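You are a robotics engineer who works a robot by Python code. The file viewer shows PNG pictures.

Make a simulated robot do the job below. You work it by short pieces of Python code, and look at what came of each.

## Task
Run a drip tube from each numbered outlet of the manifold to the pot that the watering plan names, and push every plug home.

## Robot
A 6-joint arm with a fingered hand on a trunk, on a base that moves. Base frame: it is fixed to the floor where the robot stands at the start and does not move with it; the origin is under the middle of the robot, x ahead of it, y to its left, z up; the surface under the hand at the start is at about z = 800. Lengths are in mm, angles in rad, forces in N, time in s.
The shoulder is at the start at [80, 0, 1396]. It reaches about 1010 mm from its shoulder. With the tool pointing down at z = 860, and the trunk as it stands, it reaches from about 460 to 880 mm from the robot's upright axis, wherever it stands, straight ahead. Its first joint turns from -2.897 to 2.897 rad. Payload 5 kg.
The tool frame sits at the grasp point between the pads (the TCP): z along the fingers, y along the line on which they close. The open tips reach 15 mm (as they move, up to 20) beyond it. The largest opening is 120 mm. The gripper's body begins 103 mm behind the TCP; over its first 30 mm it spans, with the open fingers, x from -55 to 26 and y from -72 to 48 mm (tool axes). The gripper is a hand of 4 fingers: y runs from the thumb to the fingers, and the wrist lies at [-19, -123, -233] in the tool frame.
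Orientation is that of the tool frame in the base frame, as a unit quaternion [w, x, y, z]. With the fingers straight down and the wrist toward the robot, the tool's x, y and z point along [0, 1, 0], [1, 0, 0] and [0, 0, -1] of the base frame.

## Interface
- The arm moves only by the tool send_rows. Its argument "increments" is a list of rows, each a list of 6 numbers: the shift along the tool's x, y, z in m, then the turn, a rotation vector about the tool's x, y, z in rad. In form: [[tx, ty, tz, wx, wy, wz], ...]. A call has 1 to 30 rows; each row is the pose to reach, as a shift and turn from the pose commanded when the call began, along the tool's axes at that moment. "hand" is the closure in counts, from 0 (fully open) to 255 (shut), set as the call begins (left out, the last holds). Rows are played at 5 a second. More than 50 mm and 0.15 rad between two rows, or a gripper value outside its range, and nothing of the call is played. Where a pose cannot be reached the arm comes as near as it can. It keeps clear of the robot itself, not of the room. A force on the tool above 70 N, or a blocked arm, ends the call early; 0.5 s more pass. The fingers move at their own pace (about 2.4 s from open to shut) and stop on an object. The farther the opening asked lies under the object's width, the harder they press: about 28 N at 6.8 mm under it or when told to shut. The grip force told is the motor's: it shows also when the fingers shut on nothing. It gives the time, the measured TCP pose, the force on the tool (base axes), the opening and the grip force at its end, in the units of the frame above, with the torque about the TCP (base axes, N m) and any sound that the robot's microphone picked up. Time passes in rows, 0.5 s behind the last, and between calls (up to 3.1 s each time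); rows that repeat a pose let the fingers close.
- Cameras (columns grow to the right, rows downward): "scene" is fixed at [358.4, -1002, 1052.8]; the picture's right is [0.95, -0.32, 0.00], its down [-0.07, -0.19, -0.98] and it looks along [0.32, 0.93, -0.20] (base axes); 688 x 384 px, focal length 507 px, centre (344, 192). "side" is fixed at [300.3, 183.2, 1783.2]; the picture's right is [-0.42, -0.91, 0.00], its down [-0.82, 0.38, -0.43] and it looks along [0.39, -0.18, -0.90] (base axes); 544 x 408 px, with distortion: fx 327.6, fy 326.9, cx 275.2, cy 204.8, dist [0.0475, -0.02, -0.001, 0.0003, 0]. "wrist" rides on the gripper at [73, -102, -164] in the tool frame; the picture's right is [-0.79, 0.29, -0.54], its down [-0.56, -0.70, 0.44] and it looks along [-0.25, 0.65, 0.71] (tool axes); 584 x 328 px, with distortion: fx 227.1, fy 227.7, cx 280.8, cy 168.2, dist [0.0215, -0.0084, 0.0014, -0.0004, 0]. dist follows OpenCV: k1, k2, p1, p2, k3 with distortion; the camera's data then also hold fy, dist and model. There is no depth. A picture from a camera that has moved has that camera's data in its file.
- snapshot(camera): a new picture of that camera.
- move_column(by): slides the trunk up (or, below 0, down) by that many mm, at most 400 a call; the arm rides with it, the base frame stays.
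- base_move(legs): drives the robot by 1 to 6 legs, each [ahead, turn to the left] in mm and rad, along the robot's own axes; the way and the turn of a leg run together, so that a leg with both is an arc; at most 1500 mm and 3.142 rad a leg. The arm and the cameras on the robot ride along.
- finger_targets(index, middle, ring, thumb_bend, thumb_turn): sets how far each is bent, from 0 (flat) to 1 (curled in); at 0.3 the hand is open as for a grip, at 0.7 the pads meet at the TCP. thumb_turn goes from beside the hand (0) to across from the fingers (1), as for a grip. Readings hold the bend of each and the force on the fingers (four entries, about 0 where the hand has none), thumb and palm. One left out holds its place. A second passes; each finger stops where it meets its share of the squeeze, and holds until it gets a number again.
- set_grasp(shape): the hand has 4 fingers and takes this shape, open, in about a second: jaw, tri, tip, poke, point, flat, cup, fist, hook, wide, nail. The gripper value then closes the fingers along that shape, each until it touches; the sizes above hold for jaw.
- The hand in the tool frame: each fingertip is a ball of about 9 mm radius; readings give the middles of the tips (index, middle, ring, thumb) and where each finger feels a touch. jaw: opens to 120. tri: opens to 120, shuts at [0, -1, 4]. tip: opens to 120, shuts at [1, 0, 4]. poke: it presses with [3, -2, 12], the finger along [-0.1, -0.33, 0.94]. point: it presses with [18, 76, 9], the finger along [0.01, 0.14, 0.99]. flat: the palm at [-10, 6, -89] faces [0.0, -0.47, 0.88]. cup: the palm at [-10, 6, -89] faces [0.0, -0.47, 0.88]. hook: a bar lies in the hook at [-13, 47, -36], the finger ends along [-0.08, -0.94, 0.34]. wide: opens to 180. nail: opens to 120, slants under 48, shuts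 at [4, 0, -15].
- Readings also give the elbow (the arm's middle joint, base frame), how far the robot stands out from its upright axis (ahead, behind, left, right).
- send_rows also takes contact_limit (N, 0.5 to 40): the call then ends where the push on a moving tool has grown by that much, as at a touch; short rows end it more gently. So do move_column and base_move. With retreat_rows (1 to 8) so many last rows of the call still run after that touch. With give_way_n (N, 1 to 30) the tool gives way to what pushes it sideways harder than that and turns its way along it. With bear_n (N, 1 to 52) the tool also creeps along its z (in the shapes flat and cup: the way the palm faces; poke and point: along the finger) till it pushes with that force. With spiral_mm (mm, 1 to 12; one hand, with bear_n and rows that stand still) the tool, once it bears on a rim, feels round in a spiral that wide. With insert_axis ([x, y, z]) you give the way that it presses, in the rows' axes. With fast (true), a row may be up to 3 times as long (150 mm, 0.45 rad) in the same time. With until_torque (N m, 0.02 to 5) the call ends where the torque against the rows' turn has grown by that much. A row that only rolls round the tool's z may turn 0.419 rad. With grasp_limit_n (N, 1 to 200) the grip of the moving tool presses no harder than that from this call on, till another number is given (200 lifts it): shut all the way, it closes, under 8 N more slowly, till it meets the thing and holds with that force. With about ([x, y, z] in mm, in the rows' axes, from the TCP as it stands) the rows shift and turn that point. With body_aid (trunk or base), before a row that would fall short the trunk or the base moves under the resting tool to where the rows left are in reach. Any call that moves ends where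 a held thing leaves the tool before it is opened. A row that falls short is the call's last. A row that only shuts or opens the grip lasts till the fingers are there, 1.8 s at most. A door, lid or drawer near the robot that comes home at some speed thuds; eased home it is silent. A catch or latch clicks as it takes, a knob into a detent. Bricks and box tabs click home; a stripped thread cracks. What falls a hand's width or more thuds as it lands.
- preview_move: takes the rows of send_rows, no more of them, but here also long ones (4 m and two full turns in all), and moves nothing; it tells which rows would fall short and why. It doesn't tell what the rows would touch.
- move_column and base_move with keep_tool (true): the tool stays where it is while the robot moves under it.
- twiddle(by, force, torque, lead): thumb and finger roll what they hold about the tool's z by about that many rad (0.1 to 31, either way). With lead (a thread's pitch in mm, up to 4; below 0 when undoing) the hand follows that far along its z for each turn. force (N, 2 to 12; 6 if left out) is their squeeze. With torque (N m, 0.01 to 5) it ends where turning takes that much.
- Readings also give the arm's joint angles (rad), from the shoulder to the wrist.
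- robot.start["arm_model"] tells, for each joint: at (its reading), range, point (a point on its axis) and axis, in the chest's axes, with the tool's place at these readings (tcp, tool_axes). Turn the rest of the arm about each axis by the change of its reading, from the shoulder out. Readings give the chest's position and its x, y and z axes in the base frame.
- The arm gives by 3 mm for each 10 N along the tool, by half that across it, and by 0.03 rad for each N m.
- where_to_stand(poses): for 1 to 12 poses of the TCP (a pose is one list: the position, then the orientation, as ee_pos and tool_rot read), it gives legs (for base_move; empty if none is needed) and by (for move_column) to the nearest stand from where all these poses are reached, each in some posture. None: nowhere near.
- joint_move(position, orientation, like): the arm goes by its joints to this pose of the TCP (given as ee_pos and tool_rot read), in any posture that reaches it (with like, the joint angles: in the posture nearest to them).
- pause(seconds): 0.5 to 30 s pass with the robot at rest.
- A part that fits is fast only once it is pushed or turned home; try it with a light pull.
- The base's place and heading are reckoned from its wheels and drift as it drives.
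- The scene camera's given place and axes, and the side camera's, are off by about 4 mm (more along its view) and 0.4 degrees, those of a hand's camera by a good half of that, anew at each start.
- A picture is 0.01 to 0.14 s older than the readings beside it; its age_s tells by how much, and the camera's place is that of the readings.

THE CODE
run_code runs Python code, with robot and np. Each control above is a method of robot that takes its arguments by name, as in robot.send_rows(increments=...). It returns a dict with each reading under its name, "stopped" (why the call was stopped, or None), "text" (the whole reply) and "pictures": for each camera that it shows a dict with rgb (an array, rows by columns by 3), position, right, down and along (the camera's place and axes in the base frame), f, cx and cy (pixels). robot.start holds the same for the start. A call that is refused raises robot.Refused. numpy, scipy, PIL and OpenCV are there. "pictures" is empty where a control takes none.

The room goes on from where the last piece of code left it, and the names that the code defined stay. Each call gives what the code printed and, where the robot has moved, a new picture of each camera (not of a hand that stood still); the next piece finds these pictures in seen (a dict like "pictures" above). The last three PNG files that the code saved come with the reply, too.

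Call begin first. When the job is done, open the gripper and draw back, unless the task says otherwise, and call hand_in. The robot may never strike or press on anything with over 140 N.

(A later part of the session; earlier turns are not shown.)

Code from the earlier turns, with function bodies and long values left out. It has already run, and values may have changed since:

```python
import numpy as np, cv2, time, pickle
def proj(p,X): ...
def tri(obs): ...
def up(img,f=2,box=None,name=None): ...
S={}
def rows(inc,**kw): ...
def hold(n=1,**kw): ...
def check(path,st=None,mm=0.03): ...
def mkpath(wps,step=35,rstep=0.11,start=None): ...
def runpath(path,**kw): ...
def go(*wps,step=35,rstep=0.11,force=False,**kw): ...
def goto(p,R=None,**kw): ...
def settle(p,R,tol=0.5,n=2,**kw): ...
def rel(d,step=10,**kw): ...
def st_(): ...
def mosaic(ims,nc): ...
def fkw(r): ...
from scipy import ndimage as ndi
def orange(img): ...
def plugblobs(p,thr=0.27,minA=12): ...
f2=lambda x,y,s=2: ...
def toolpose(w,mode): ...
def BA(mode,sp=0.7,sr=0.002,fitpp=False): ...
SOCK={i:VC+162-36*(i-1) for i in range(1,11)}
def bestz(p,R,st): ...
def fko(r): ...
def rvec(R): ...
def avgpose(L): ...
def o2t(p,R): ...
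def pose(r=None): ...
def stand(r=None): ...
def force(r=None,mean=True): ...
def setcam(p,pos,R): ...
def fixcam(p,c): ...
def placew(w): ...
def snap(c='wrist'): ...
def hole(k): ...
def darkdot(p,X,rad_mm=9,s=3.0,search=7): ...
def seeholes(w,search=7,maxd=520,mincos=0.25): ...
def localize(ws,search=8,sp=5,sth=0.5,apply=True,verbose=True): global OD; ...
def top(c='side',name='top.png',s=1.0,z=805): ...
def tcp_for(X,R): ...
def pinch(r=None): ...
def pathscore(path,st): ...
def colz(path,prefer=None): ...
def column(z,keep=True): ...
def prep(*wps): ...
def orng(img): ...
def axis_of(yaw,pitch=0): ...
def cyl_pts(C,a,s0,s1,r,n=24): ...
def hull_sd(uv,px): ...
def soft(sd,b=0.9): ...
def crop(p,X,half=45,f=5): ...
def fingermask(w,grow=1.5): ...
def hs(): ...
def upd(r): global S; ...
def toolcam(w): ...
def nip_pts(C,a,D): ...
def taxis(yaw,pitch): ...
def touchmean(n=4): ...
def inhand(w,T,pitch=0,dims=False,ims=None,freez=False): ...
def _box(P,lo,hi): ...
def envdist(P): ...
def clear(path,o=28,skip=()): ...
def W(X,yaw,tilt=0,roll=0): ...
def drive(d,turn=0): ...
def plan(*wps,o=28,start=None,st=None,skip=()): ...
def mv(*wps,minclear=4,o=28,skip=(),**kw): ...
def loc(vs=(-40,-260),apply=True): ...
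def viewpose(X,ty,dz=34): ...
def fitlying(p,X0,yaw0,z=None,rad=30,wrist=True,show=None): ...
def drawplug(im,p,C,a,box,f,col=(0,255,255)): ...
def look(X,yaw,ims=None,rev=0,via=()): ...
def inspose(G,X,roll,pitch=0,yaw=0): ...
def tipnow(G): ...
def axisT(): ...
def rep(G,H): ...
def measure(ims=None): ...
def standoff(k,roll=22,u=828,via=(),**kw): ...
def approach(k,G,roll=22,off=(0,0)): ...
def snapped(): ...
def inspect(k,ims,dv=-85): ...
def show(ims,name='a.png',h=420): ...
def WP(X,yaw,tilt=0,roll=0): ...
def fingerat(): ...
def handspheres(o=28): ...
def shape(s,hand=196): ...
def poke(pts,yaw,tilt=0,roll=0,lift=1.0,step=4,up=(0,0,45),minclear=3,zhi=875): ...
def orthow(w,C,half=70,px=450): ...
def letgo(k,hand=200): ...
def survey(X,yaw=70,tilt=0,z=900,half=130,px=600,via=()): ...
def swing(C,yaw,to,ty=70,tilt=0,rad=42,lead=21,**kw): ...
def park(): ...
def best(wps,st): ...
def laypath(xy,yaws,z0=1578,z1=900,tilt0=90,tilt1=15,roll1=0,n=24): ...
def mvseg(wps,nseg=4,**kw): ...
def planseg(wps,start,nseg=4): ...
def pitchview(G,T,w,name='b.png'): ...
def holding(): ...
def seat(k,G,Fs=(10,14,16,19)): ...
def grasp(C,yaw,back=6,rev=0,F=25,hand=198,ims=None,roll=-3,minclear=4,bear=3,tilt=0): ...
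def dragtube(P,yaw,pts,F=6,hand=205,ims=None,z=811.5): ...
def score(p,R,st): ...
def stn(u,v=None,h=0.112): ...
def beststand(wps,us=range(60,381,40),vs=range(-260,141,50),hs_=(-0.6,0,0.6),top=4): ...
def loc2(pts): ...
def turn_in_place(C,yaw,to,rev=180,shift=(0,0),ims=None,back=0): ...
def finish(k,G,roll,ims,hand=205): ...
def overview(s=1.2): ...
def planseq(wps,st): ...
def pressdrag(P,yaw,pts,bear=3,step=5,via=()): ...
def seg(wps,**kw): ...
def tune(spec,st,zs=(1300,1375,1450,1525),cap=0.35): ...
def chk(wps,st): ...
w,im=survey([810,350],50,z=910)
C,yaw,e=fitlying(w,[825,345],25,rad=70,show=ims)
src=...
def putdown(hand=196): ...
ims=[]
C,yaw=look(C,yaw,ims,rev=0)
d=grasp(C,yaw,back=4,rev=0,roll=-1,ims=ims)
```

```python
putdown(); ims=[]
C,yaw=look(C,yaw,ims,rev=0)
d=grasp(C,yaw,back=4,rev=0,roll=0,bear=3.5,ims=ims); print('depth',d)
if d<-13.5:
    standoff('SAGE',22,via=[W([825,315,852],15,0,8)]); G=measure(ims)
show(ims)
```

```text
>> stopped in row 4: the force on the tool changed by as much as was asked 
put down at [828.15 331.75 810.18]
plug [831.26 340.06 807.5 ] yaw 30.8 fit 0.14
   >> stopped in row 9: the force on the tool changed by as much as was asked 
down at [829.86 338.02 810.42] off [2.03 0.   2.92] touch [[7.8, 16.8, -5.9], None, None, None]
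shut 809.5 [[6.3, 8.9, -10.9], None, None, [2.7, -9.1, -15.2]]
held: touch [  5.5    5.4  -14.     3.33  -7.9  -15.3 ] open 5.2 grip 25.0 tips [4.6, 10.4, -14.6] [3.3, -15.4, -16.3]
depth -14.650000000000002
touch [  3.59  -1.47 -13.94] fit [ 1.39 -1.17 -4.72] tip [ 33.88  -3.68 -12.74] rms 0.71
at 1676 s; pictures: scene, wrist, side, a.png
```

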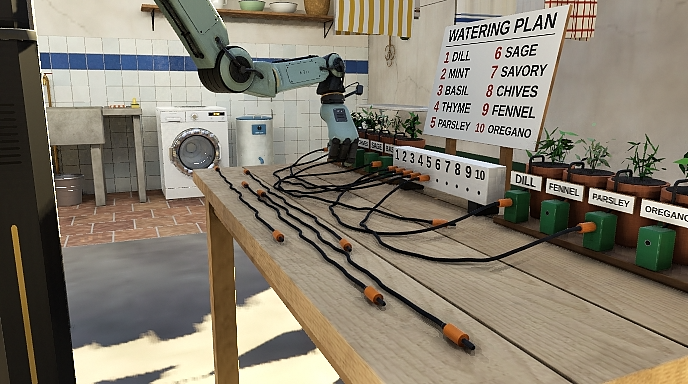

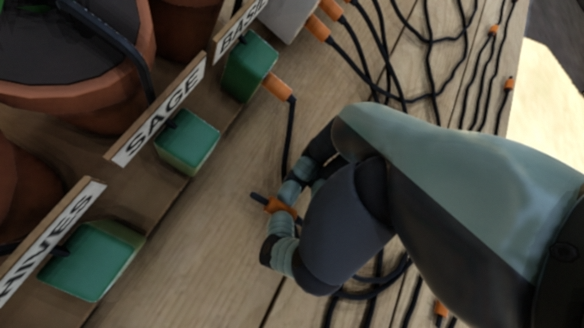

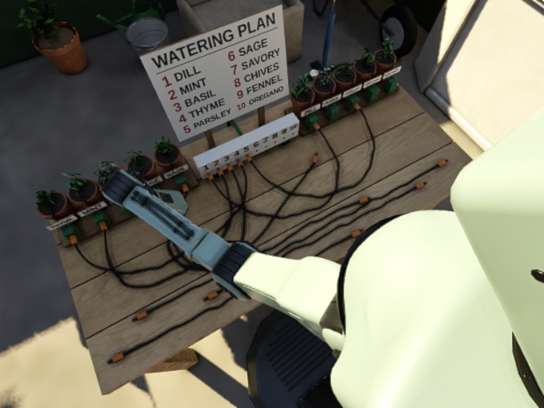

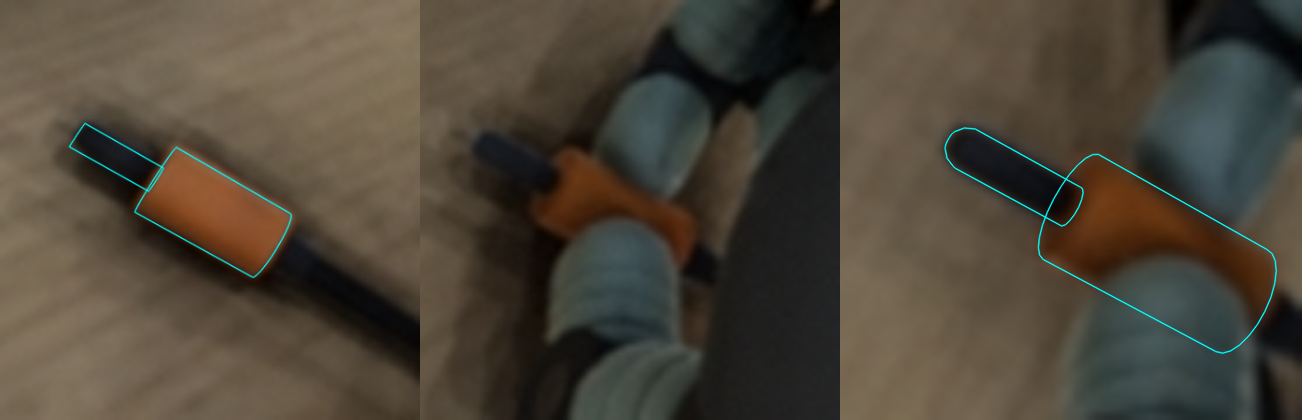

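```python
cl={r:clear([inspose(G,hole('SAGE')+[16.5,0,0],r)],o=10) for r in (14,18,22,26,30)}; print(cl)
r=max((18,22,26),key=lambda r:min(cl[r][0],3)-abs(r-22)*0.01)
ims=[]
if cl[r][0]>0: ok=finish('SAGE',G,r,ims)
if ims: show(ims)
```

```text
{14: (3.4, 'blockSAGE', 'sphere1', 'at 1/1'), 18: (3.1, 'blockSAGE', 'sphere1', 'at 1/1'), 22: (2.8, 'blockSAGE', 'sphere1', 'at 1/1'), 26: (1.4, 'blockBASIL', 'sphere9', 'at 1/1'), 30: (0.7, 'blockBASIL', 'sphere9', 'at 1/1')}
clear at home (2.9, 'blockSAGE', 'sphere1', 'at 1/1')
   >> stopped in row 12: the force on the tool changed by as much as was asked 
aim [-4.62 -0.65 -0.02] contact [ 4.54 -0.9  -0.58]
t 1685.3 tip [ 7.04 -0.35 -0.49] F [-2.85  0.94  1.48] Tq [-0.04 -0.04  0.03] touch [[4.1, 4.4, -12.2], None, None, [2.4, -8.8, -13.3]]
t 1686.6 tip [10.93 -1.57 -0.37] F [-4.71  0.89  1.02] Tq [ 0.   -0.09  0.02] touch [[4.5, 5.0, -11.7], None, None, [3.2, -8.2, -13.6]]
t 1687.8 tip [12.36 -1.49 -1.85] F [-10.18   0.33   2.04] Tq [-0.02 -0.18 -0.01] touch [[4.0, 5.0, -12.7], None, None, [3.4, -8.1, -14.1]]
   >>  ['heard: snap']
t 1689.0 tip [16.01 -1.5  -1.27] F [-11.3    0.12   2.75] Tq [-0.01 -0.18 -0.04] touch [[3.9, 4.6, -12.2], None, None, [0.6, -8.4, -13.9]]
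SEATED
at 1699 s; pictures: scene, wrist, side, a.png
```

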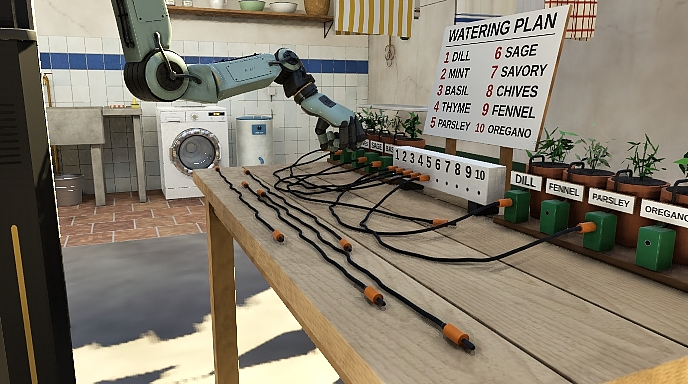

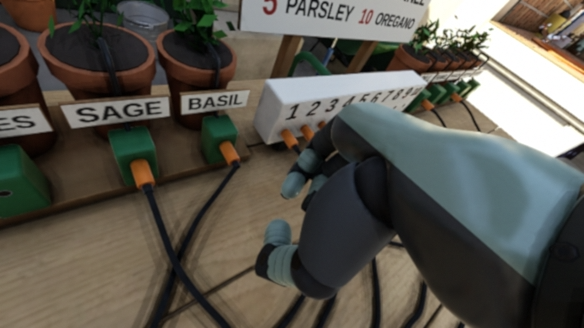

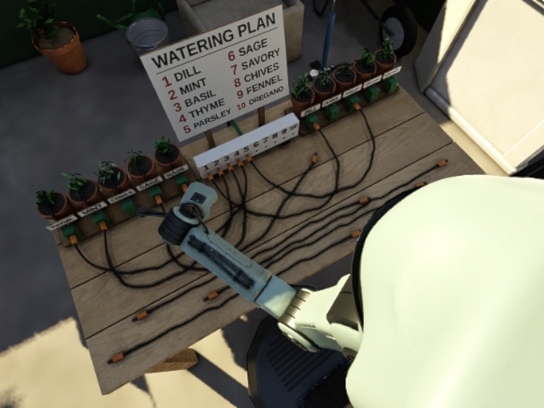

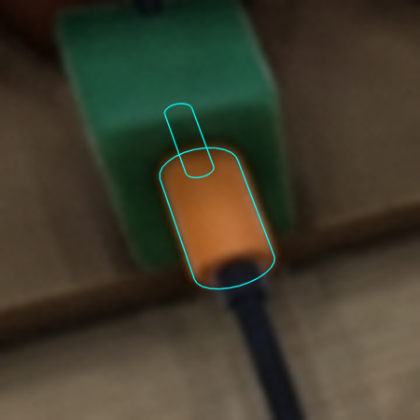

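```python
print(loc2([(790,-230,50)]))
w,im=survey([800,-260],40,z=910); ims=[im]; C,yaw,e=fitlying(w,[795,-275],-45,rad=50,show=ims); print(C,yaw,e); show(ims,h=500)
```

```text
localize [[6, 7, 8, 9, 10]] d [-0.34 -1.23  0.06] sd [0.82 2.07 0.17] cost 0.2
[-0.34 -1.23  0.06]
[ 799.52 -277.82  807.5 ] -45.551421155926576 0.17052098993614512
at 1707 s; pictures: scene, wrist, side, a.png
```

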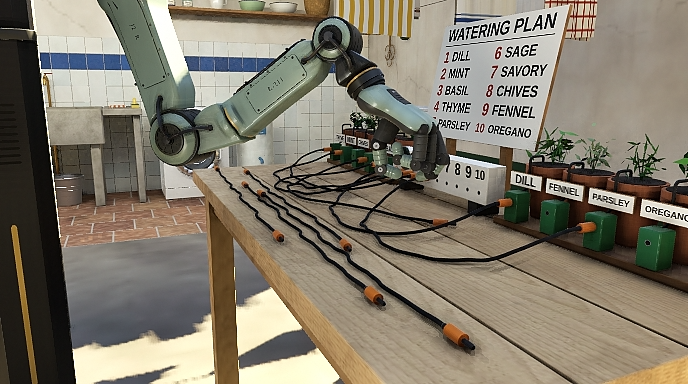

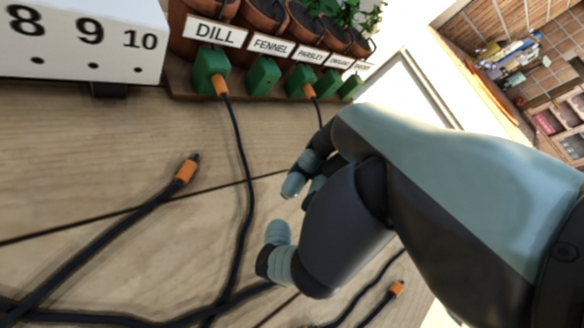

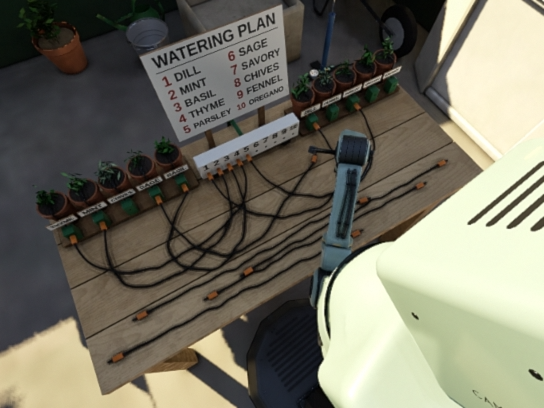

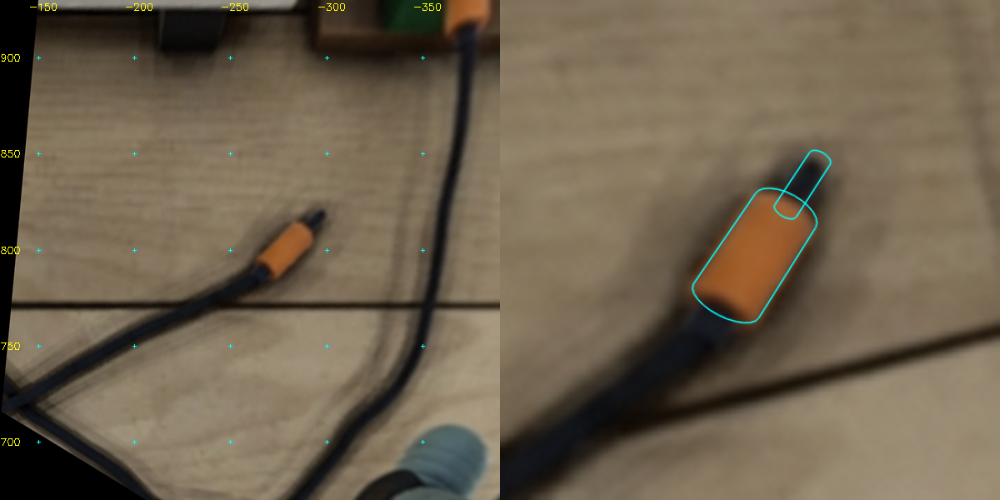

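```python
ims=[]
print(best([W([795,-274,808],-45),W([795,-274,840],-45)],stand()),best([W([795,-274,808],-35),W([795,-274,840],-35)],stand()),clear([W([795,-274,808],-45)]))
C,yaw=look(C,yaw,ims,rev=20)
d=grasp(C,yaw,back=6.5,rev=0,roll=-0.5,bear=3.5,ims=ims); print('depth',d)
if d<-13.5:
    standoff(6,27,via=[W([775,-265,870],-35,0,0),W([745,-190,890],-20,0,8),W([785,-120,875],-5,0,18)]); G=measure(ims)
show(ims)
```

```text
1400/0.18 1425/0.29 (32.5, 'manifold', 'sphere21', 'at 1/1')
plug [ 797.14 -275.54  807.5 ] yaw -46.8 fit 0.14
   >> stopped in row 10: the force on the tool changed by as much as was asked 
down at [ 793.05 -271.35  810.26] off [ 0.36 -0.55  2.76] touch [[7.8, 18.1, -6.1], None, None, None]
shut 809.0 [[7.2, 6.7, -11.3], None, None, [2.8, -9.6, -15.4]]
held: touch [  4.27   4.77 -12.83   3.3   -8.97 -15.1 ] open 4.8 grip 25.1 tips [5.3, 9.8, -14.3] [2.4, -15.0, -16.7]
depth -13.966666666666667
touch [  3.46  -1.5  -13.07] fit [ 6.5  -1.59 -1.83] tip [ 38.94  -2.73 -11.88] rms 0.94
at 1730 s; pictures: scene, wrist, side, a.png
```

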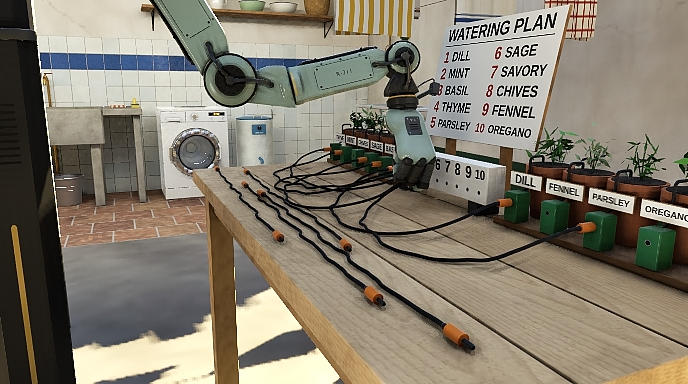

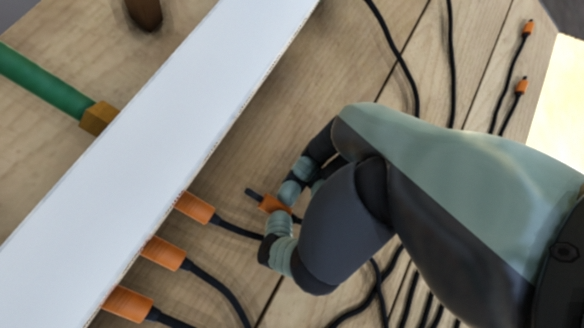

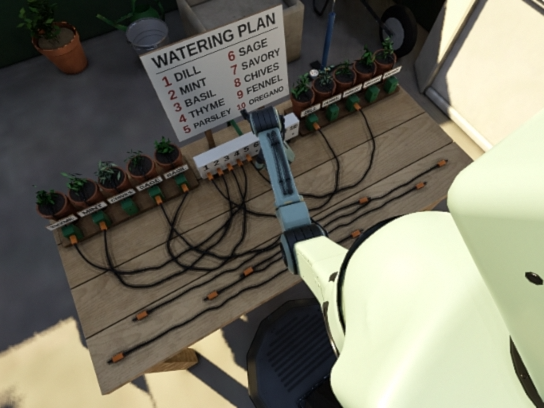

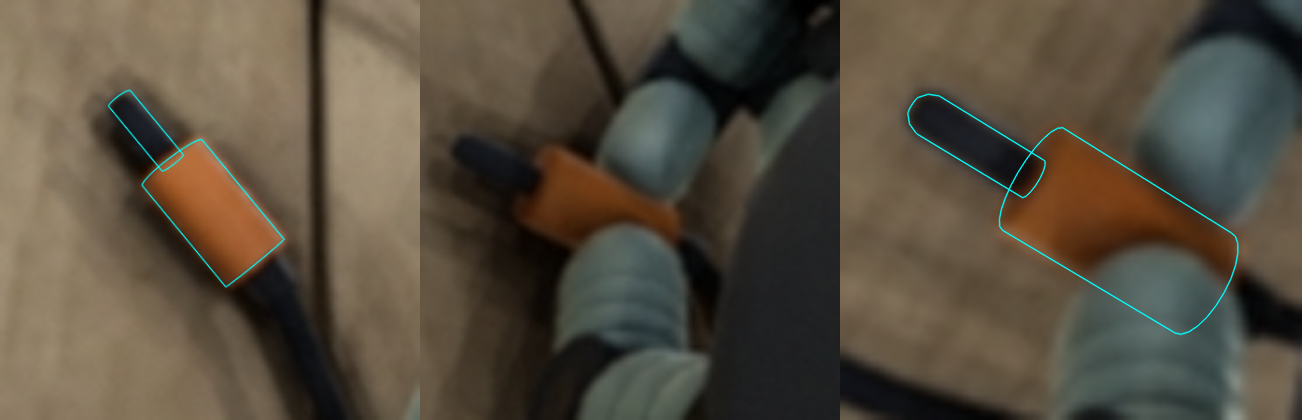

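```python
ims=[]; ok=finish(6,G,27,ims)
if ims: show(ims)
```

```text
clear at home (2.3, 'manifold', 'sphere10', 'at 1/1')
   >> stopped in row 12: the force on the tool changed by as much as was asked 
aim [-4.38 -0.45  0.85] contact [ 4.72 -1.83  1.56]
t 1737.2 tip [ 7.17 -2.11 -0.38] F [-2.84 -0.44 -0.36] Tq [-0.01 -0.05 -0.01] touch [[4.1, 4.5, -11.8], None, None, [2.8, -9.7, -13.5]]
t 1738.7 tip [11.61 -2.96 -0.67] F [-5.27 -0.88 -0.16] Tq [ 0.   -0.1  -0.05] touch [[4.3, 3.6, -11.8], None, None, [3.0, -9.4, -14.0]]
t 1739.9 tip [14.58 -2.05 -0.54] F [-9.89 -0.64 -0.2 ] Tq [ 0.01 -0.14 -0.13] touch [[3.8, 4.8, -12.9], None, None, [1.0, -8.0, -13.8]]
   >>  ['heard: snap']
t 1741.2 tip [18.46 -1.61 -0.3 ] F [-11.1   -0.56  -0.08] Tq [-0.01 -0.25 -0.2 ] touch [[3.8, 4.1, -10.8], None, None, [2.0, -8.1, -14.2]]
SEATED
at 1750 s; pictures: scene, wrist, side, a.png
```

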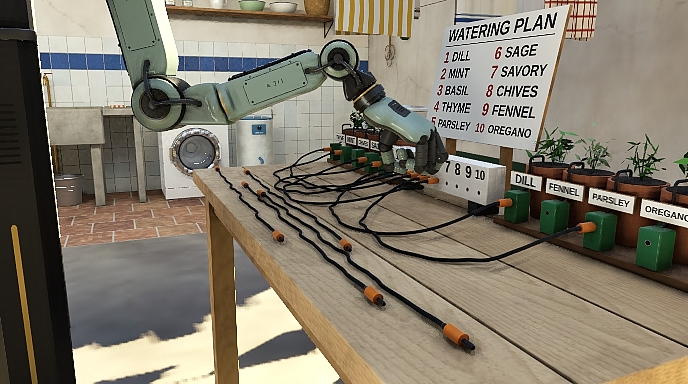

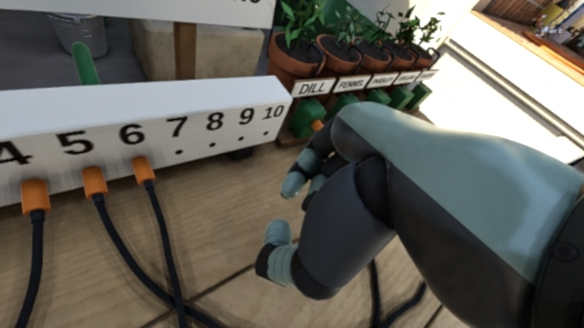

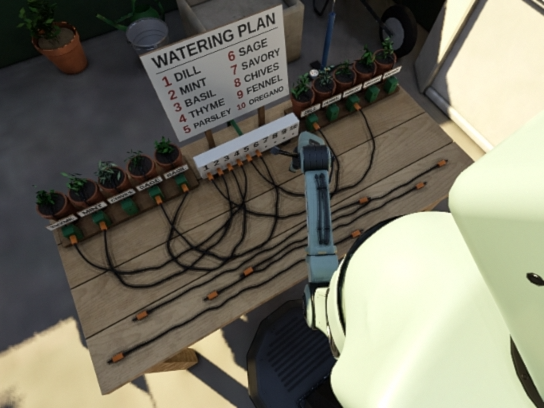

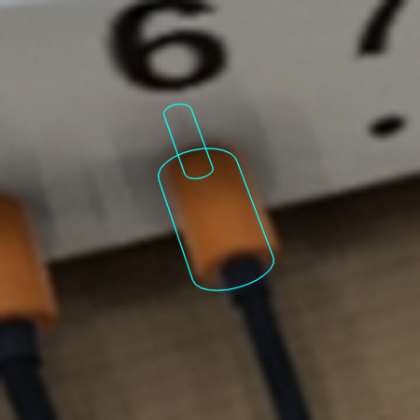

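```python
overview()
def ins(k,r): return [W([828,SOCK[k],853],0,0,r),W([885,SOCK[k],853],0,0,r)]
def gr(u,v,y): return [W([u,v,808],y),W([u,v,845],y)]
T_={'SAV':ins('SAVORY',22),'SAV10':ins('SAVORY',10),'ORE':ins('OREGANO',22),'FEN':ins('FENNEL',22),'o7':ins(7,27),'o10':ins(10,27),'CHI':ins('CHIVES',22),'HR':gr(566,-652,-85),'IR':gr(535,-530,-85),'JR':gr(500,-243,-80),'GR':gr(583,-333,-80),'GL':gr(598,425,85),'JL':gr(528,517,85),'A45':gr(790,-240,45)}
print('        ',' '.join('%6s'%k for k in T_))
for u,v in ((160,20),(300,36),(360,40),(200,-100),(280,-100),(200,-200),(280,-200),(200,-300),(280,-300),(140,-300),(200,200),(280,200)):
    print('%4d %4d'%(u,v),' '.join('%6s'%best(w_,(u,v,0.115)).split('/')[1] for w_ in T_.values()))
```

```text
stand [ 128.5    14.77    0.12 1422.8 ] pinch [ 788.65 -190.77  893.05]
            SAV  SAV10    ORE    FEN     o7    o10    CHI     HR     IR     JR     GR     GL     JL    A45
 160   20  -1.00  -1.00  -1.00  -1.00   0.36   0.27   0.05  -1.00   0.05   0.12   0.13   0.31   0.45   0.40
 300   36  -1.00  -1.00  -1.00   0.42   0.31   0.45   0.35  -0.00   0.24   0.02   0.26   0.12   0.34   0.11
 360   40  -1.00  -1.00  -1.00   0.56   0.18   0.33   0.36   0.11   0.29  -0.06   0.25   0.09   0.33   0.01
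 200 -100  -1.00  -1.00  -1.00   0.35   0.44   0.43  -0.12   0.05   0.21  -0.01   0.10   0.53   0.45   0.21
 280 -100  -1.00   0.32   0.33   0.52   0.28   0.34   0.10   0.17   0.26  -0.12   0.08   0.47   0.38   0.02
 200 -200  -0.11   0.29   0.29   0.44   0.41   0.44  -1.00   0.13   0.19  -0.08   0.00   0.48   0.26   0.20
 280 -200   0.34   0.52   0.48   0.40   0.28   0.28  -1.00   0.23   0.18  -0.18  -0.02   0.42   0.25   0.01
 200 -300   0.29   0.45   0.39   0.46   0.33   0.41  -1.00   0.16   0.06  -0.09  -0.05   0.01  -1.00   0.24
 280 -300   0.47   0.53   0.48   0.31   0.35   0.28  -1.00   0.21   0.07  -0.14  -0.08   0.23  -1.00   0.05
 140 -300   0.00   0.24   0.22   0.31   0.24   0.30  -1.00   0.07   0.09  -0.09   0.01  -1.00  -1.00   0.41
 200  200  -1.00  -1.00  -1.00  -1.00   0.29   0.07   0.32  -1.00  -1.00   0.24   0.09  -0.10  -0.00   0.56
 280  200  -1.00  -1.00  -1.00  -1.00   0.49   0.34   0.35  -1.00  -1.00   0.39   0.22  -0.20  -0.06   0.43
at 1757 s; pictures: scene, wrist, side, top.png
```

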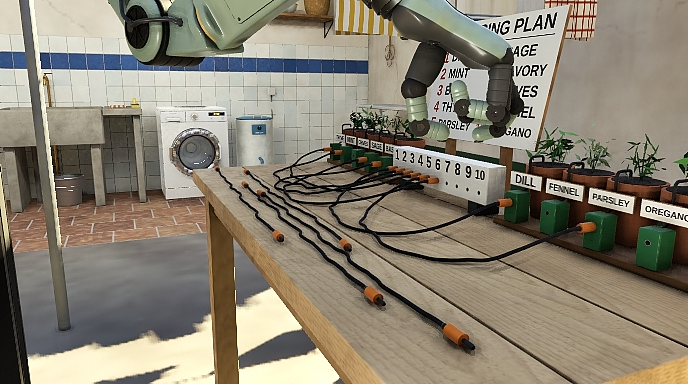

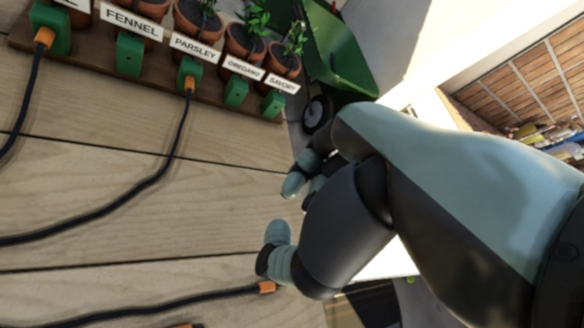

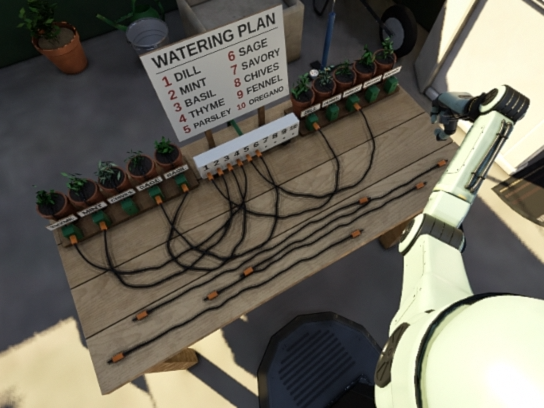

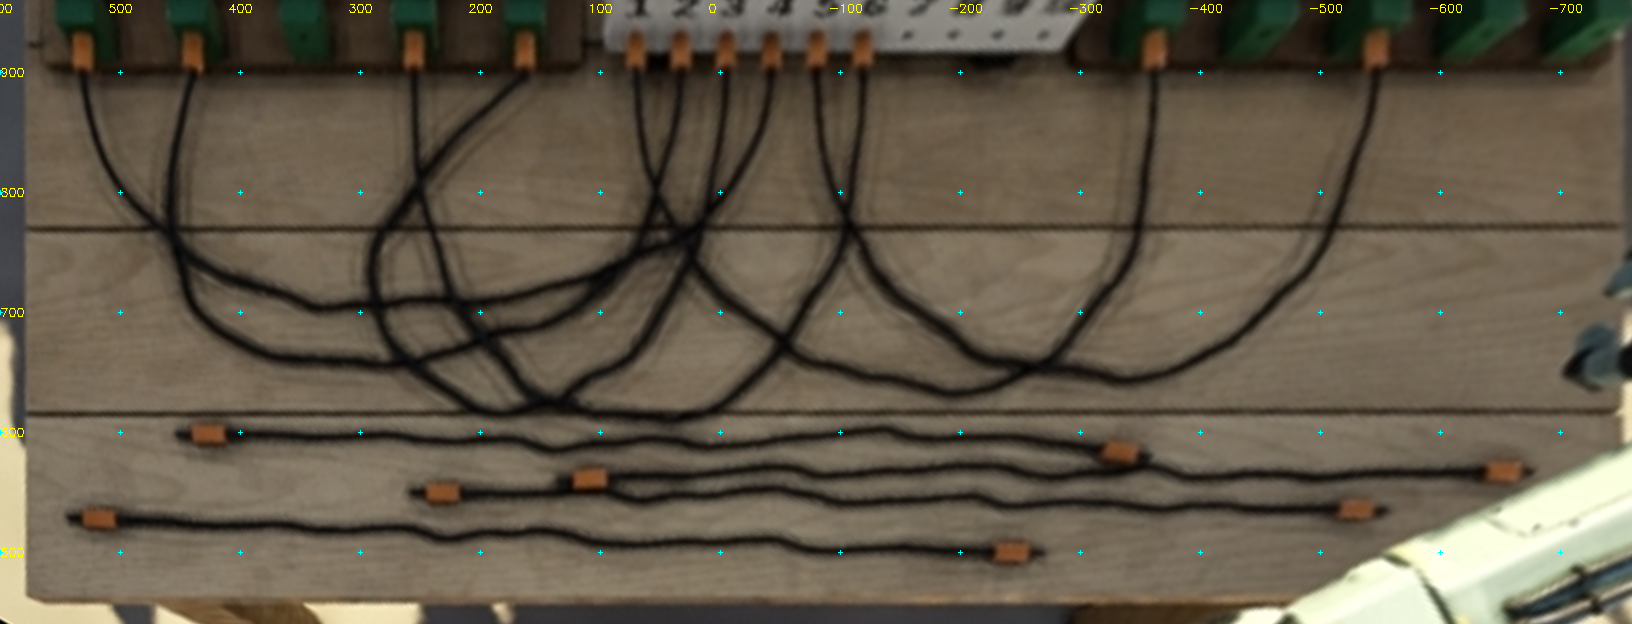

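```python
specJ=[([528,515,808],88,0,0,0),([560,480,950],88,20,12,10),([620,300,1250],88,60,36,15),([650,50,1470],80,80,48,10),([670,-120,1590],70,88,48,4),([720,-330,1660],50,88,48,4),([835,-665,1645],10,88,48,4),
([835,-665,1586],10,88,48,4),([774,-643,1571],10,85,48,6),([680,-609,1536],20,80,48,8),([610,-530,1470],30,75,48,10),([640,-340,1300],45,55,48,15),([690,-130,1130],45,40,36,15),([780,-100,1000],30,25,24,15),([822,-165,900],20,10,12,10),([825,-190,825],25,0,0,0)]
for u in (130,170,210):
    try:
        P=tune(specJ,stn(u)); print(u,chk(P,stn(u)),clear(mkpath(P[1:],start=P[0]),o=14))
    except RuntimeError as e: print(u,e)
```

```text
(88,0,1450:0.44) (88,10,1450:0.33) (112,60,1450:0.30) (92,80,1450:0.27) (70,88,1450:0.42) (38,88,1450:0.49) (-2,88,1450:0.39) (-2,88,1450:0.54) (10,85,1450:0.79) (20,80,1450:0.73) (30,75,1450:0.48) (45,70,1450:0.41) (57,40,1450:0.28) (30,10,1450:0.38) (20,10,1450:0.47) (25,0,1450:0.57)
130 1400/0.37 | 1425/0.23 | 1525/0.24 | 1375/0.30 | 1450/0.42 | 1525/0.52 | 1500/0.50 | 1450/0.54 | 1500/0.75 | 1550/0.56 | 1525/0.48 | 1425/0.28 | 1425/0.30 | 1450/0.38 | 1375/0.50 (39.0, 'manifold', 'sphere8', 'at 93/93')
(88,0,1450:0.39) (88,10,1450:0.28) (124,75,1450:0.33) (104,90,1450:0.33) (70,88,1450:0.35) (50,88,1450:0.47) (10,92,1450:0.29) (10,88,1450:0.45) (10,85,1450:0.85) (20,80,1450:0.68) (30,75,1450:0.44) (45,70,1450:0.35) (57,40,1450:0.22) (30,10,1450:0.29) (20,10,1450:0.37) (25,0,1450:0.45)
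170 1400/0.32 | 1425/0.19 | 1475/0.29 | 1150/0.40 | 1400/0.40 | 1550/0.50 | 1550/0.56 | 1525/0.59 | 1550/0.75 | 1550/0.51 | 1550/0.43 | 1425/0.22 | 1425/0.22 | 1425/0.32 | 1350/0.42 (39.0, 'manifold', 'sphere8', 'at 94/94')
(88,0,1375:0.35) (100,10,1375:0.27) (124,75,1450:0.25) (116,90,1450:0.30) (82,88,1450:0.39) (50,88,1450:0.45) (10,88,1450:0.48) (10,88,1450:0.69) (10,85,1450:0.90) (20,80,1450:0.64) (30,75,1450:0.40) (45,70,1450:0.30) (69,55,1450:0.21) (54,10,1375:0.26) (32,10,1375:0.30) (25,0,1375:0.36)
210 1375/0.27 | 1425/0.12 | 1450/0.24 | 1225/0.42 | 1275/0.41 | 1550/0.47 | 1525/0.68 | 1475/0.71 | 1550/0.70 | 1550/0.46 | 1550/0.38 | 1425/0.21 | 1425/0.20 | 1375/0.26 | 1350/0.31 (39.0, 'manifold', 'sphere8', 'at 93/93')
at 1757 s; pictures: none, as the robot has not moved
```

```python
mv(W([720,-300,1000],60)); column(1450)
print(loc2([(790,-250,50),(790,270,50)]))
P=tune(specJ,stand(),zs=(1450,))
ims=[]
C,yaw=look([528,517],90,ims,rev=-14,via=[W([620,430,920],70)])
d=grasp(C,yaw,back=1.5,rev=0,roll=-0.5,bear=3.5,ims=ims); print('depth',d)
if d<-14:
    seg(P[1:4],step=22); ims.append(up(snap('scene')['rgb'],3,(200,100,500,300)))
    seg(P[4:6],step=22)
show(ims)
```

```text
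localize [[7, 8, 9, 10], ['CHIVES']] d [ 0.02  1.72 -0.01] sd [0.48 1.31 0.09] cost 0.6
[ 0.02  1.72 -0.01]
(88,0,1450:0.44) (88,10,1450:0.33) (112,60,1450:0.30) (92,80,1450:0.28) (70,88,1450:0.42) (38,88,1450:0.49) (-2,88,1450:0.38) (-2,88,1450:0.53) (10,85,1450:0.78) (20,80,1450:0.73) (30,75,1450:0.48) (45,70,1450:0.41) (57,40,1450:0.28) (30,10,1450:0.38) (20,10,1450:0.47) (25,0,1450:0.57)
plug [528.75 514.55 807.5 ] yaw 88.0 fit 0.11
   >> stopped in row 9: the force on the tool changed by as much as was asked 
down at [530.21 512.61 809.68] off [ 1.52 -0.44  2.18] touch [[7.2, 17.0, -6.2], None, None, None]
shut 808.6 [[5.7, 8.5, -12.1], None, None, [2.6, -8.8, -14.3]]
held: touch [  4.2    5.23 -14.43   2.97  -8.03 -16.2 ] open 6.3 grip 24.9 tips [5.0, 11.1, -14.5] [1.7, -14.8, -16.7]
depth -15.316666666666666
t 1782.5 [556.87 479.66 949.86] F [ 0.7  -0.06  0.3 ] depth -14.9 col 1449.1999999999998
t 1786.5 [ 623.09  301.7  1253.17] F [-0.81 -0.03 -1.4 ] depth -14.1 col 1449.1999999999998
t 1790.4 [ 647.22   44.8  1465.24] F [ 0.06  0.7  -0.2 ] depth -13.5 col 1449.1999999999998
t 1793.2 [ 668.69 -117.88 1590.77] F [-0.61 -0.05 -0.4 ] depth -13.4 col 1448.4999999999998
t 1796.1 [ 722.19 -328.67 1660.04] F [-0.26  0.43 -0.7 ] depth -13.1 col 1448.4999999999998
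at 1796 s; pictures: scene, wrist, side, a.png
```

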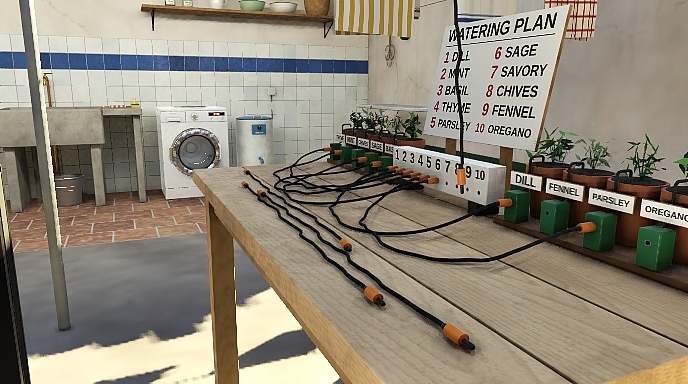

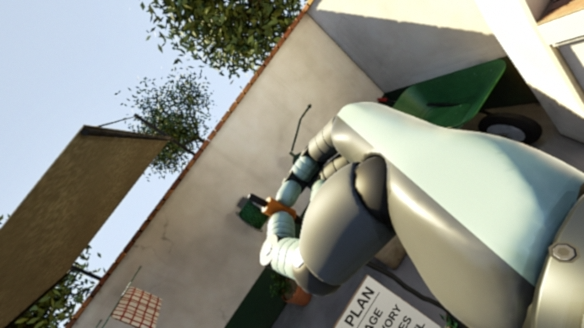

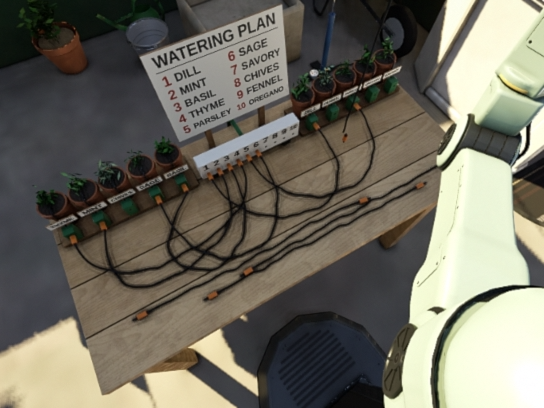

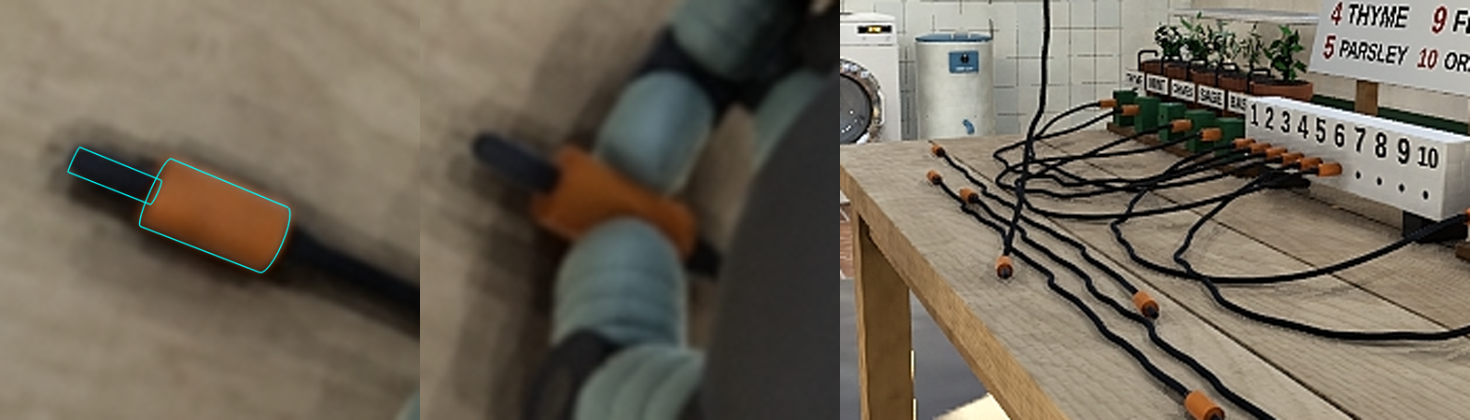

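```python
def hangpos(X0):
    s=snap('scene'); o=orng(s['rgb']); lab,n=ndi.label(o>35); c0=proj(s,X0); b=None
    for i in range(1,n+1):
        ys,xs=np.nonzero(lab==i)
        if len(xs)<40: continue
        c=np.array([xs.mean(),ys.mean()]); d=np.linalg.norm(c-c0)
        if b is None or d<b[0]: b=(d,c)
    return (b[1]-c0).round(1),s
seg([W([825,-660,1645],-2,88)],step=22)
for i in range(5):
    e,s=hangpos(pinch()-[0,0,765]); print(S['time'],e); hold(1)
up(s['rgb'],3,(420,100,688,330),'a.png'); print(S['touch'])
```

```text
t 1803.7 [ 827.45 -659.63 1644.91] F [ 0.31  0.07 -0.6 ] depth -12.9 col 1448.4999999999998
1803.7 [-18.6 -52.2]
1805.1 [-16.8 -52.2]
1805.8 [-16.3 -51.2]
1806.4 [30.3 -5.7]
1807.0 [27.3 -6.9]
[[6.2, 3.3, -12.8], None, None, [4.5, -7.2, -14.4]]
at 1808 s; pictures: scene, wrist, side, a.png
```

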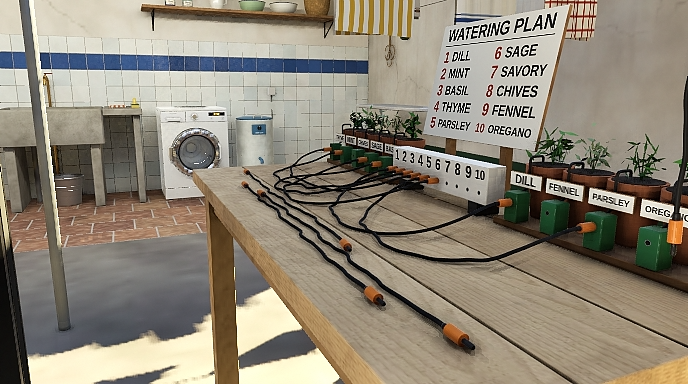

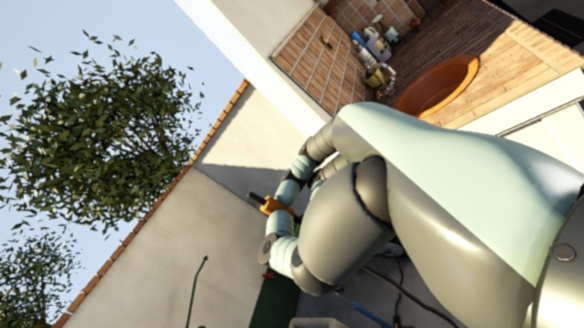

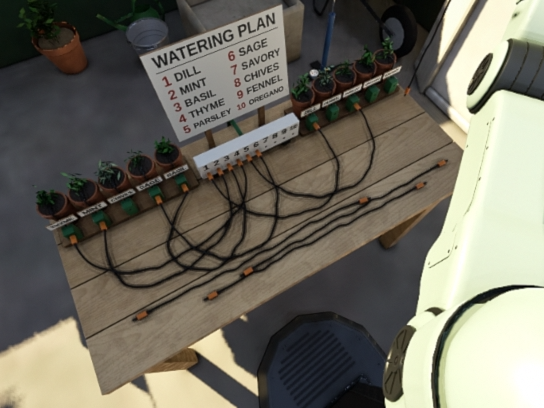

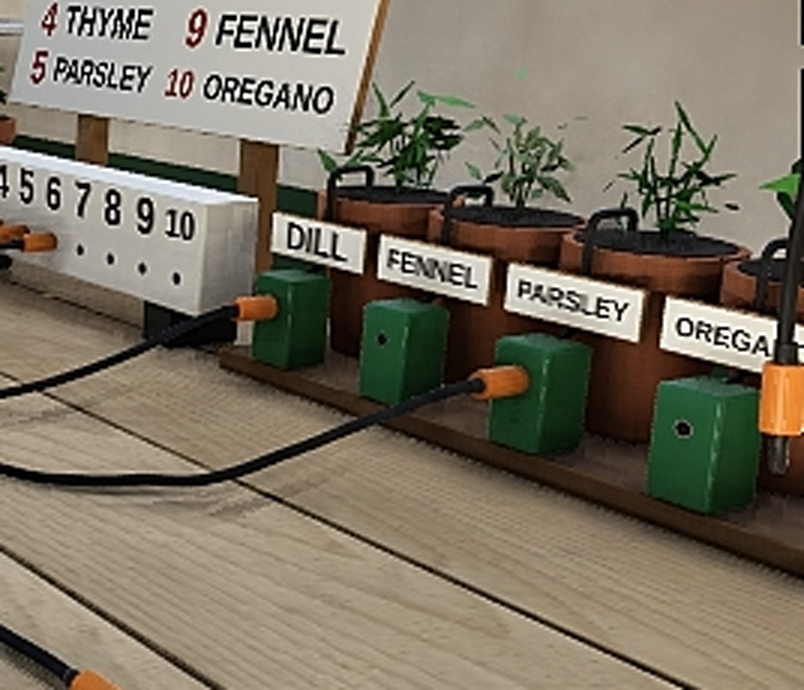

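```python
X,e=tri([(s,(680,233)),(snap('side'),(407,92))]); print(X,e)
L=[W([815,-655,1586],-2,88),W([756,-633,1571],10,85),W([665,-599,1536],20,80)]+P[10:]
print(chk([pose()]+L,stand()))
seg(L[:4],step=22); ims=[up(snap('scene')['rgb'],2,(320,100,688,384))]
seg(L[4:],step=22); putdown(); show(ims)
```

```text
[ 834.12 -679.53  890.56] [4.07, 1.28]
1475/0.59 | 1400/0.64 | 1525/0.75 | 1550/0.56 | 1525/0.48 | 1425/0.29 | 1425/0.30 | 1450/0.38 | 1375/0.51
t 1809.6 [ 813.9  -656.74 1585.49] F [-0.2   0.02 -0.5 ] depth -13.4 col 1448.5999999999997
t 1810.8 [ 754.9  -632.03 1570.84] F [-0.16  0.42 -0.5 ] depth -13.4 col 1448.4999999999998
t 1812.5 [ 666.74 -599.25 1538.35] F [-0.49  0.14 -0.6 ] depth -13.1 col 1449.1999999999998
t 1814.4 [ 608.91 -532.06 1468.99] F [-0.23 -0.28 -0.3 ] depth -13.0 col 1449.2999999999997
t 1817.7 [ 638.6  -339.44 1299.41] F [0.04 0.5  0.7 ] depth -13.1 col 1449.2999999999997
t 1821.0 [ 689.11 -129.74 1128.99] F [-0.25  0.62 -0.4 ] depth -12.7 col 1449.2999999999997
t 1823.0 [ 782.07  -98.92 1001.89] F [ 0.1  -0.01 -0.4 ] depth -12.3 col 1447.9999999999998
t 1824.7 [ 821.35 -164.31  898.11] F [-0.23 -0.28  1.4 ] depth -11.6 col 1447.3999999999999
t 1826.1 [ 823.54 -194.01  826.69] F [1.   0.01 0.3 ] depth -11.8 col 1447.3999999999999
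   >> stopped in row 6: the force on the tool changed by as much as was asked 
put down at [ 825.19 -191.67  812.54]
at 1834 s; pictures: scene, wrist, side, a.png
```

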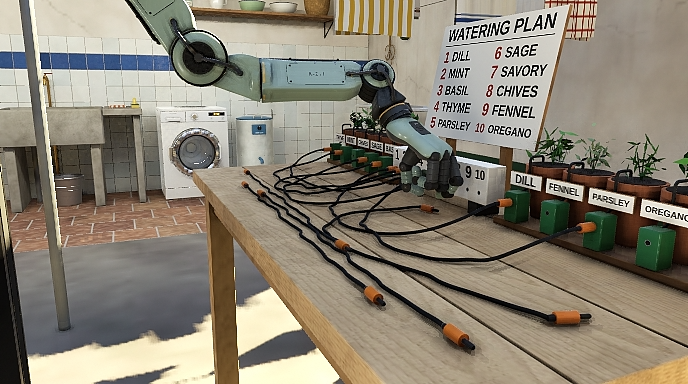

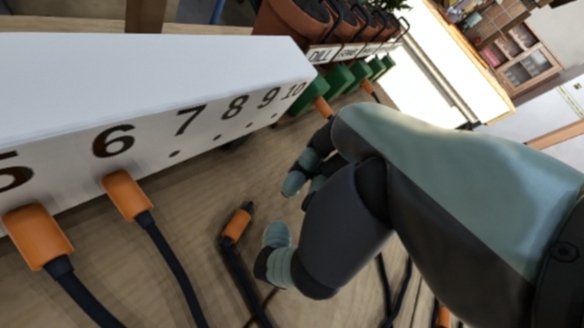

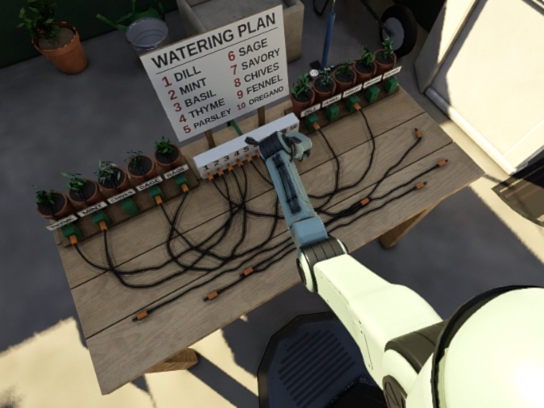

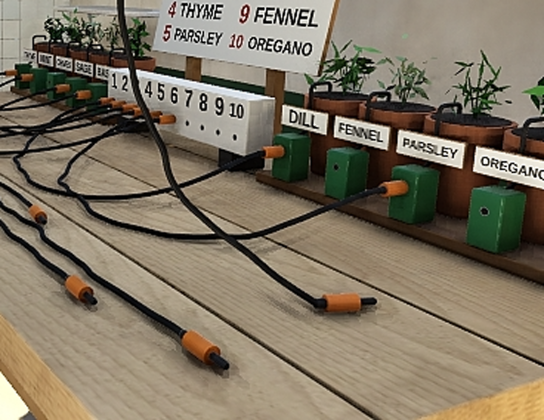

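```python
w,im=survey([800,-180],50,z=910); ims=[im]; C,yaw,e=fitlying(w,[830,-175],-30,rad=50,show=ims); print(C,yaw,e); show(ims,h=500); park(); top(s=1.2)
```

```text
[ 837.16 -170.41  807.5 ] -72.58083601584951 0.10329681747754303
at 1839 s; pictures: scene, wrist, side, a.png, top.png
```

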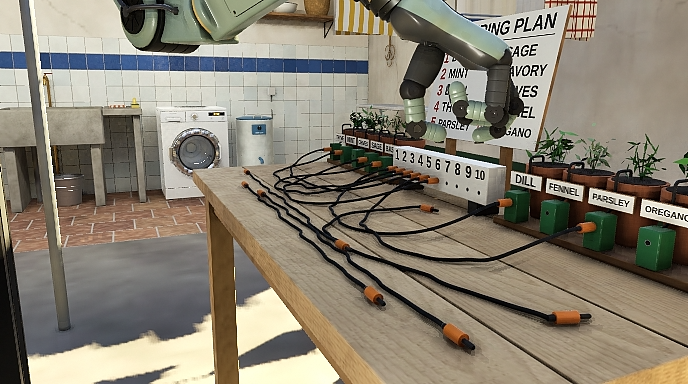

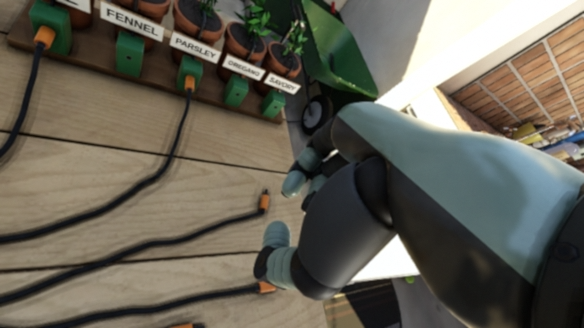

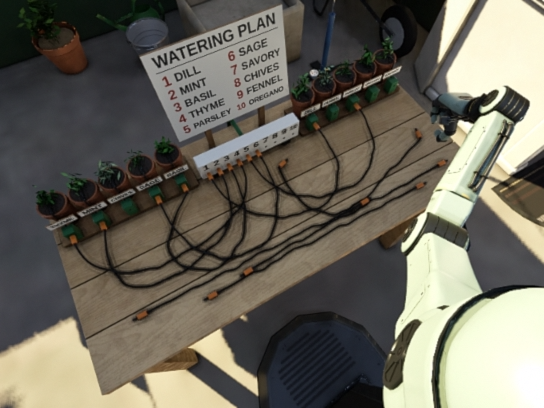

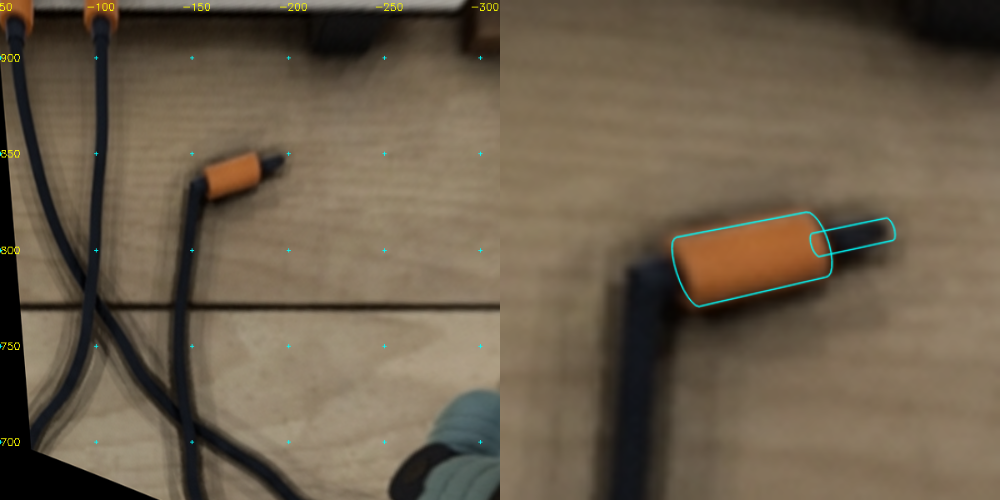

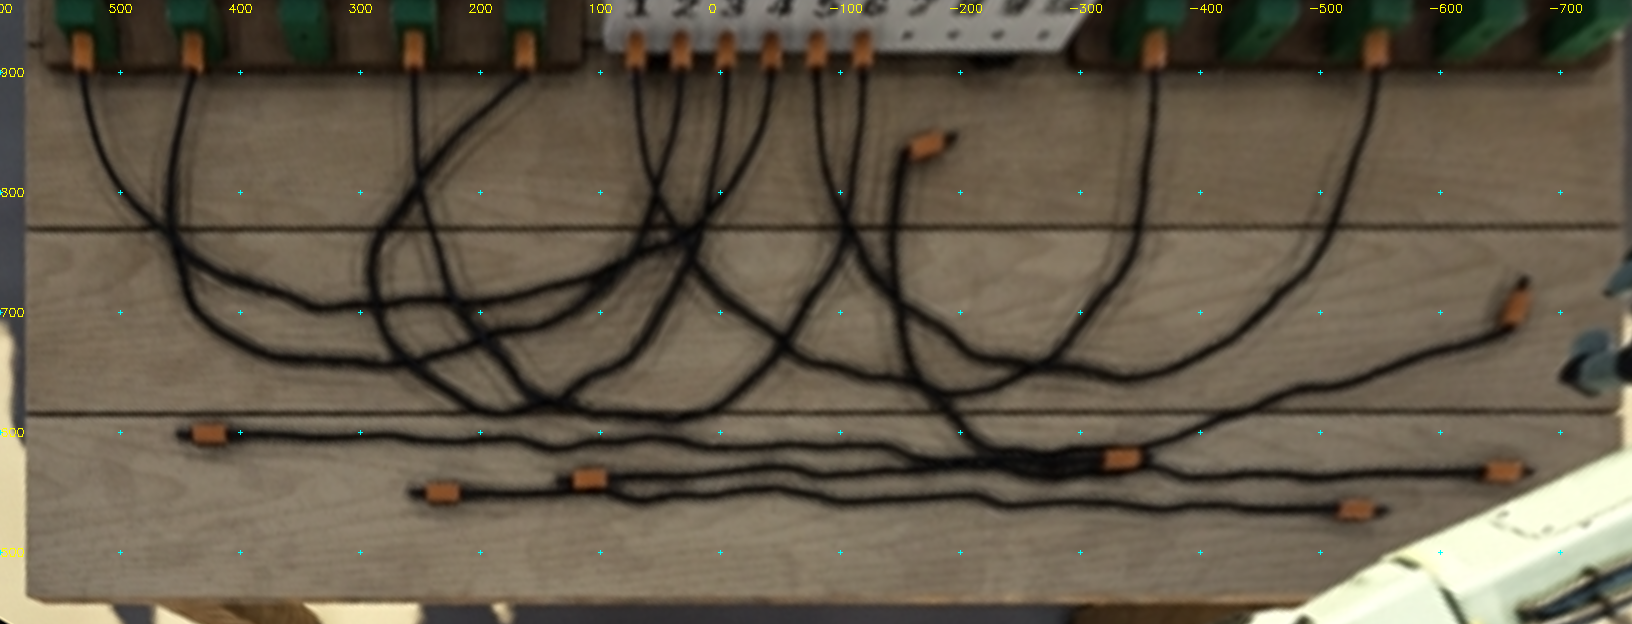

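```python
hg=C[:2]-19*axis_of(yaw)[:2]
pts=[hg+36*axis_of(a)[:2] for a in np.linspace(yaw-26,-8,11)]
mv(W([760,-200,930],40,15)); shape('poke')
for ty,tl in ((20,10),(20,25),(40,15),(40,30),(0,20)):
    pp=[WP(np.r_[p,811.5],ty,tl) for p in pts]; print(ty,tl,clear(pp+[(pp[-1][0]+[-8,0,45],pp[-1][1])]),best(pp,stand()))
```

```text
20 10 (18.1, 'manifold', 'sphere3', 'at 11/12') 1350/0.49
20 25 (28.2, 'manifold', 'sphere0', 'at 11/12') 1500/0.40
40 15 (11.4, 'manifold', 'sphere3', 'at 11/12') 1500/0.46
40 30 (22.8, 'manifold', 'sphere2', 'at 11/12') 1475/0.37
0 20 (17.1, 'plug6', 'sphere9', 'at 11/12') 1450/0.48
at 1844 s; pictures: scene, wrist, side
```

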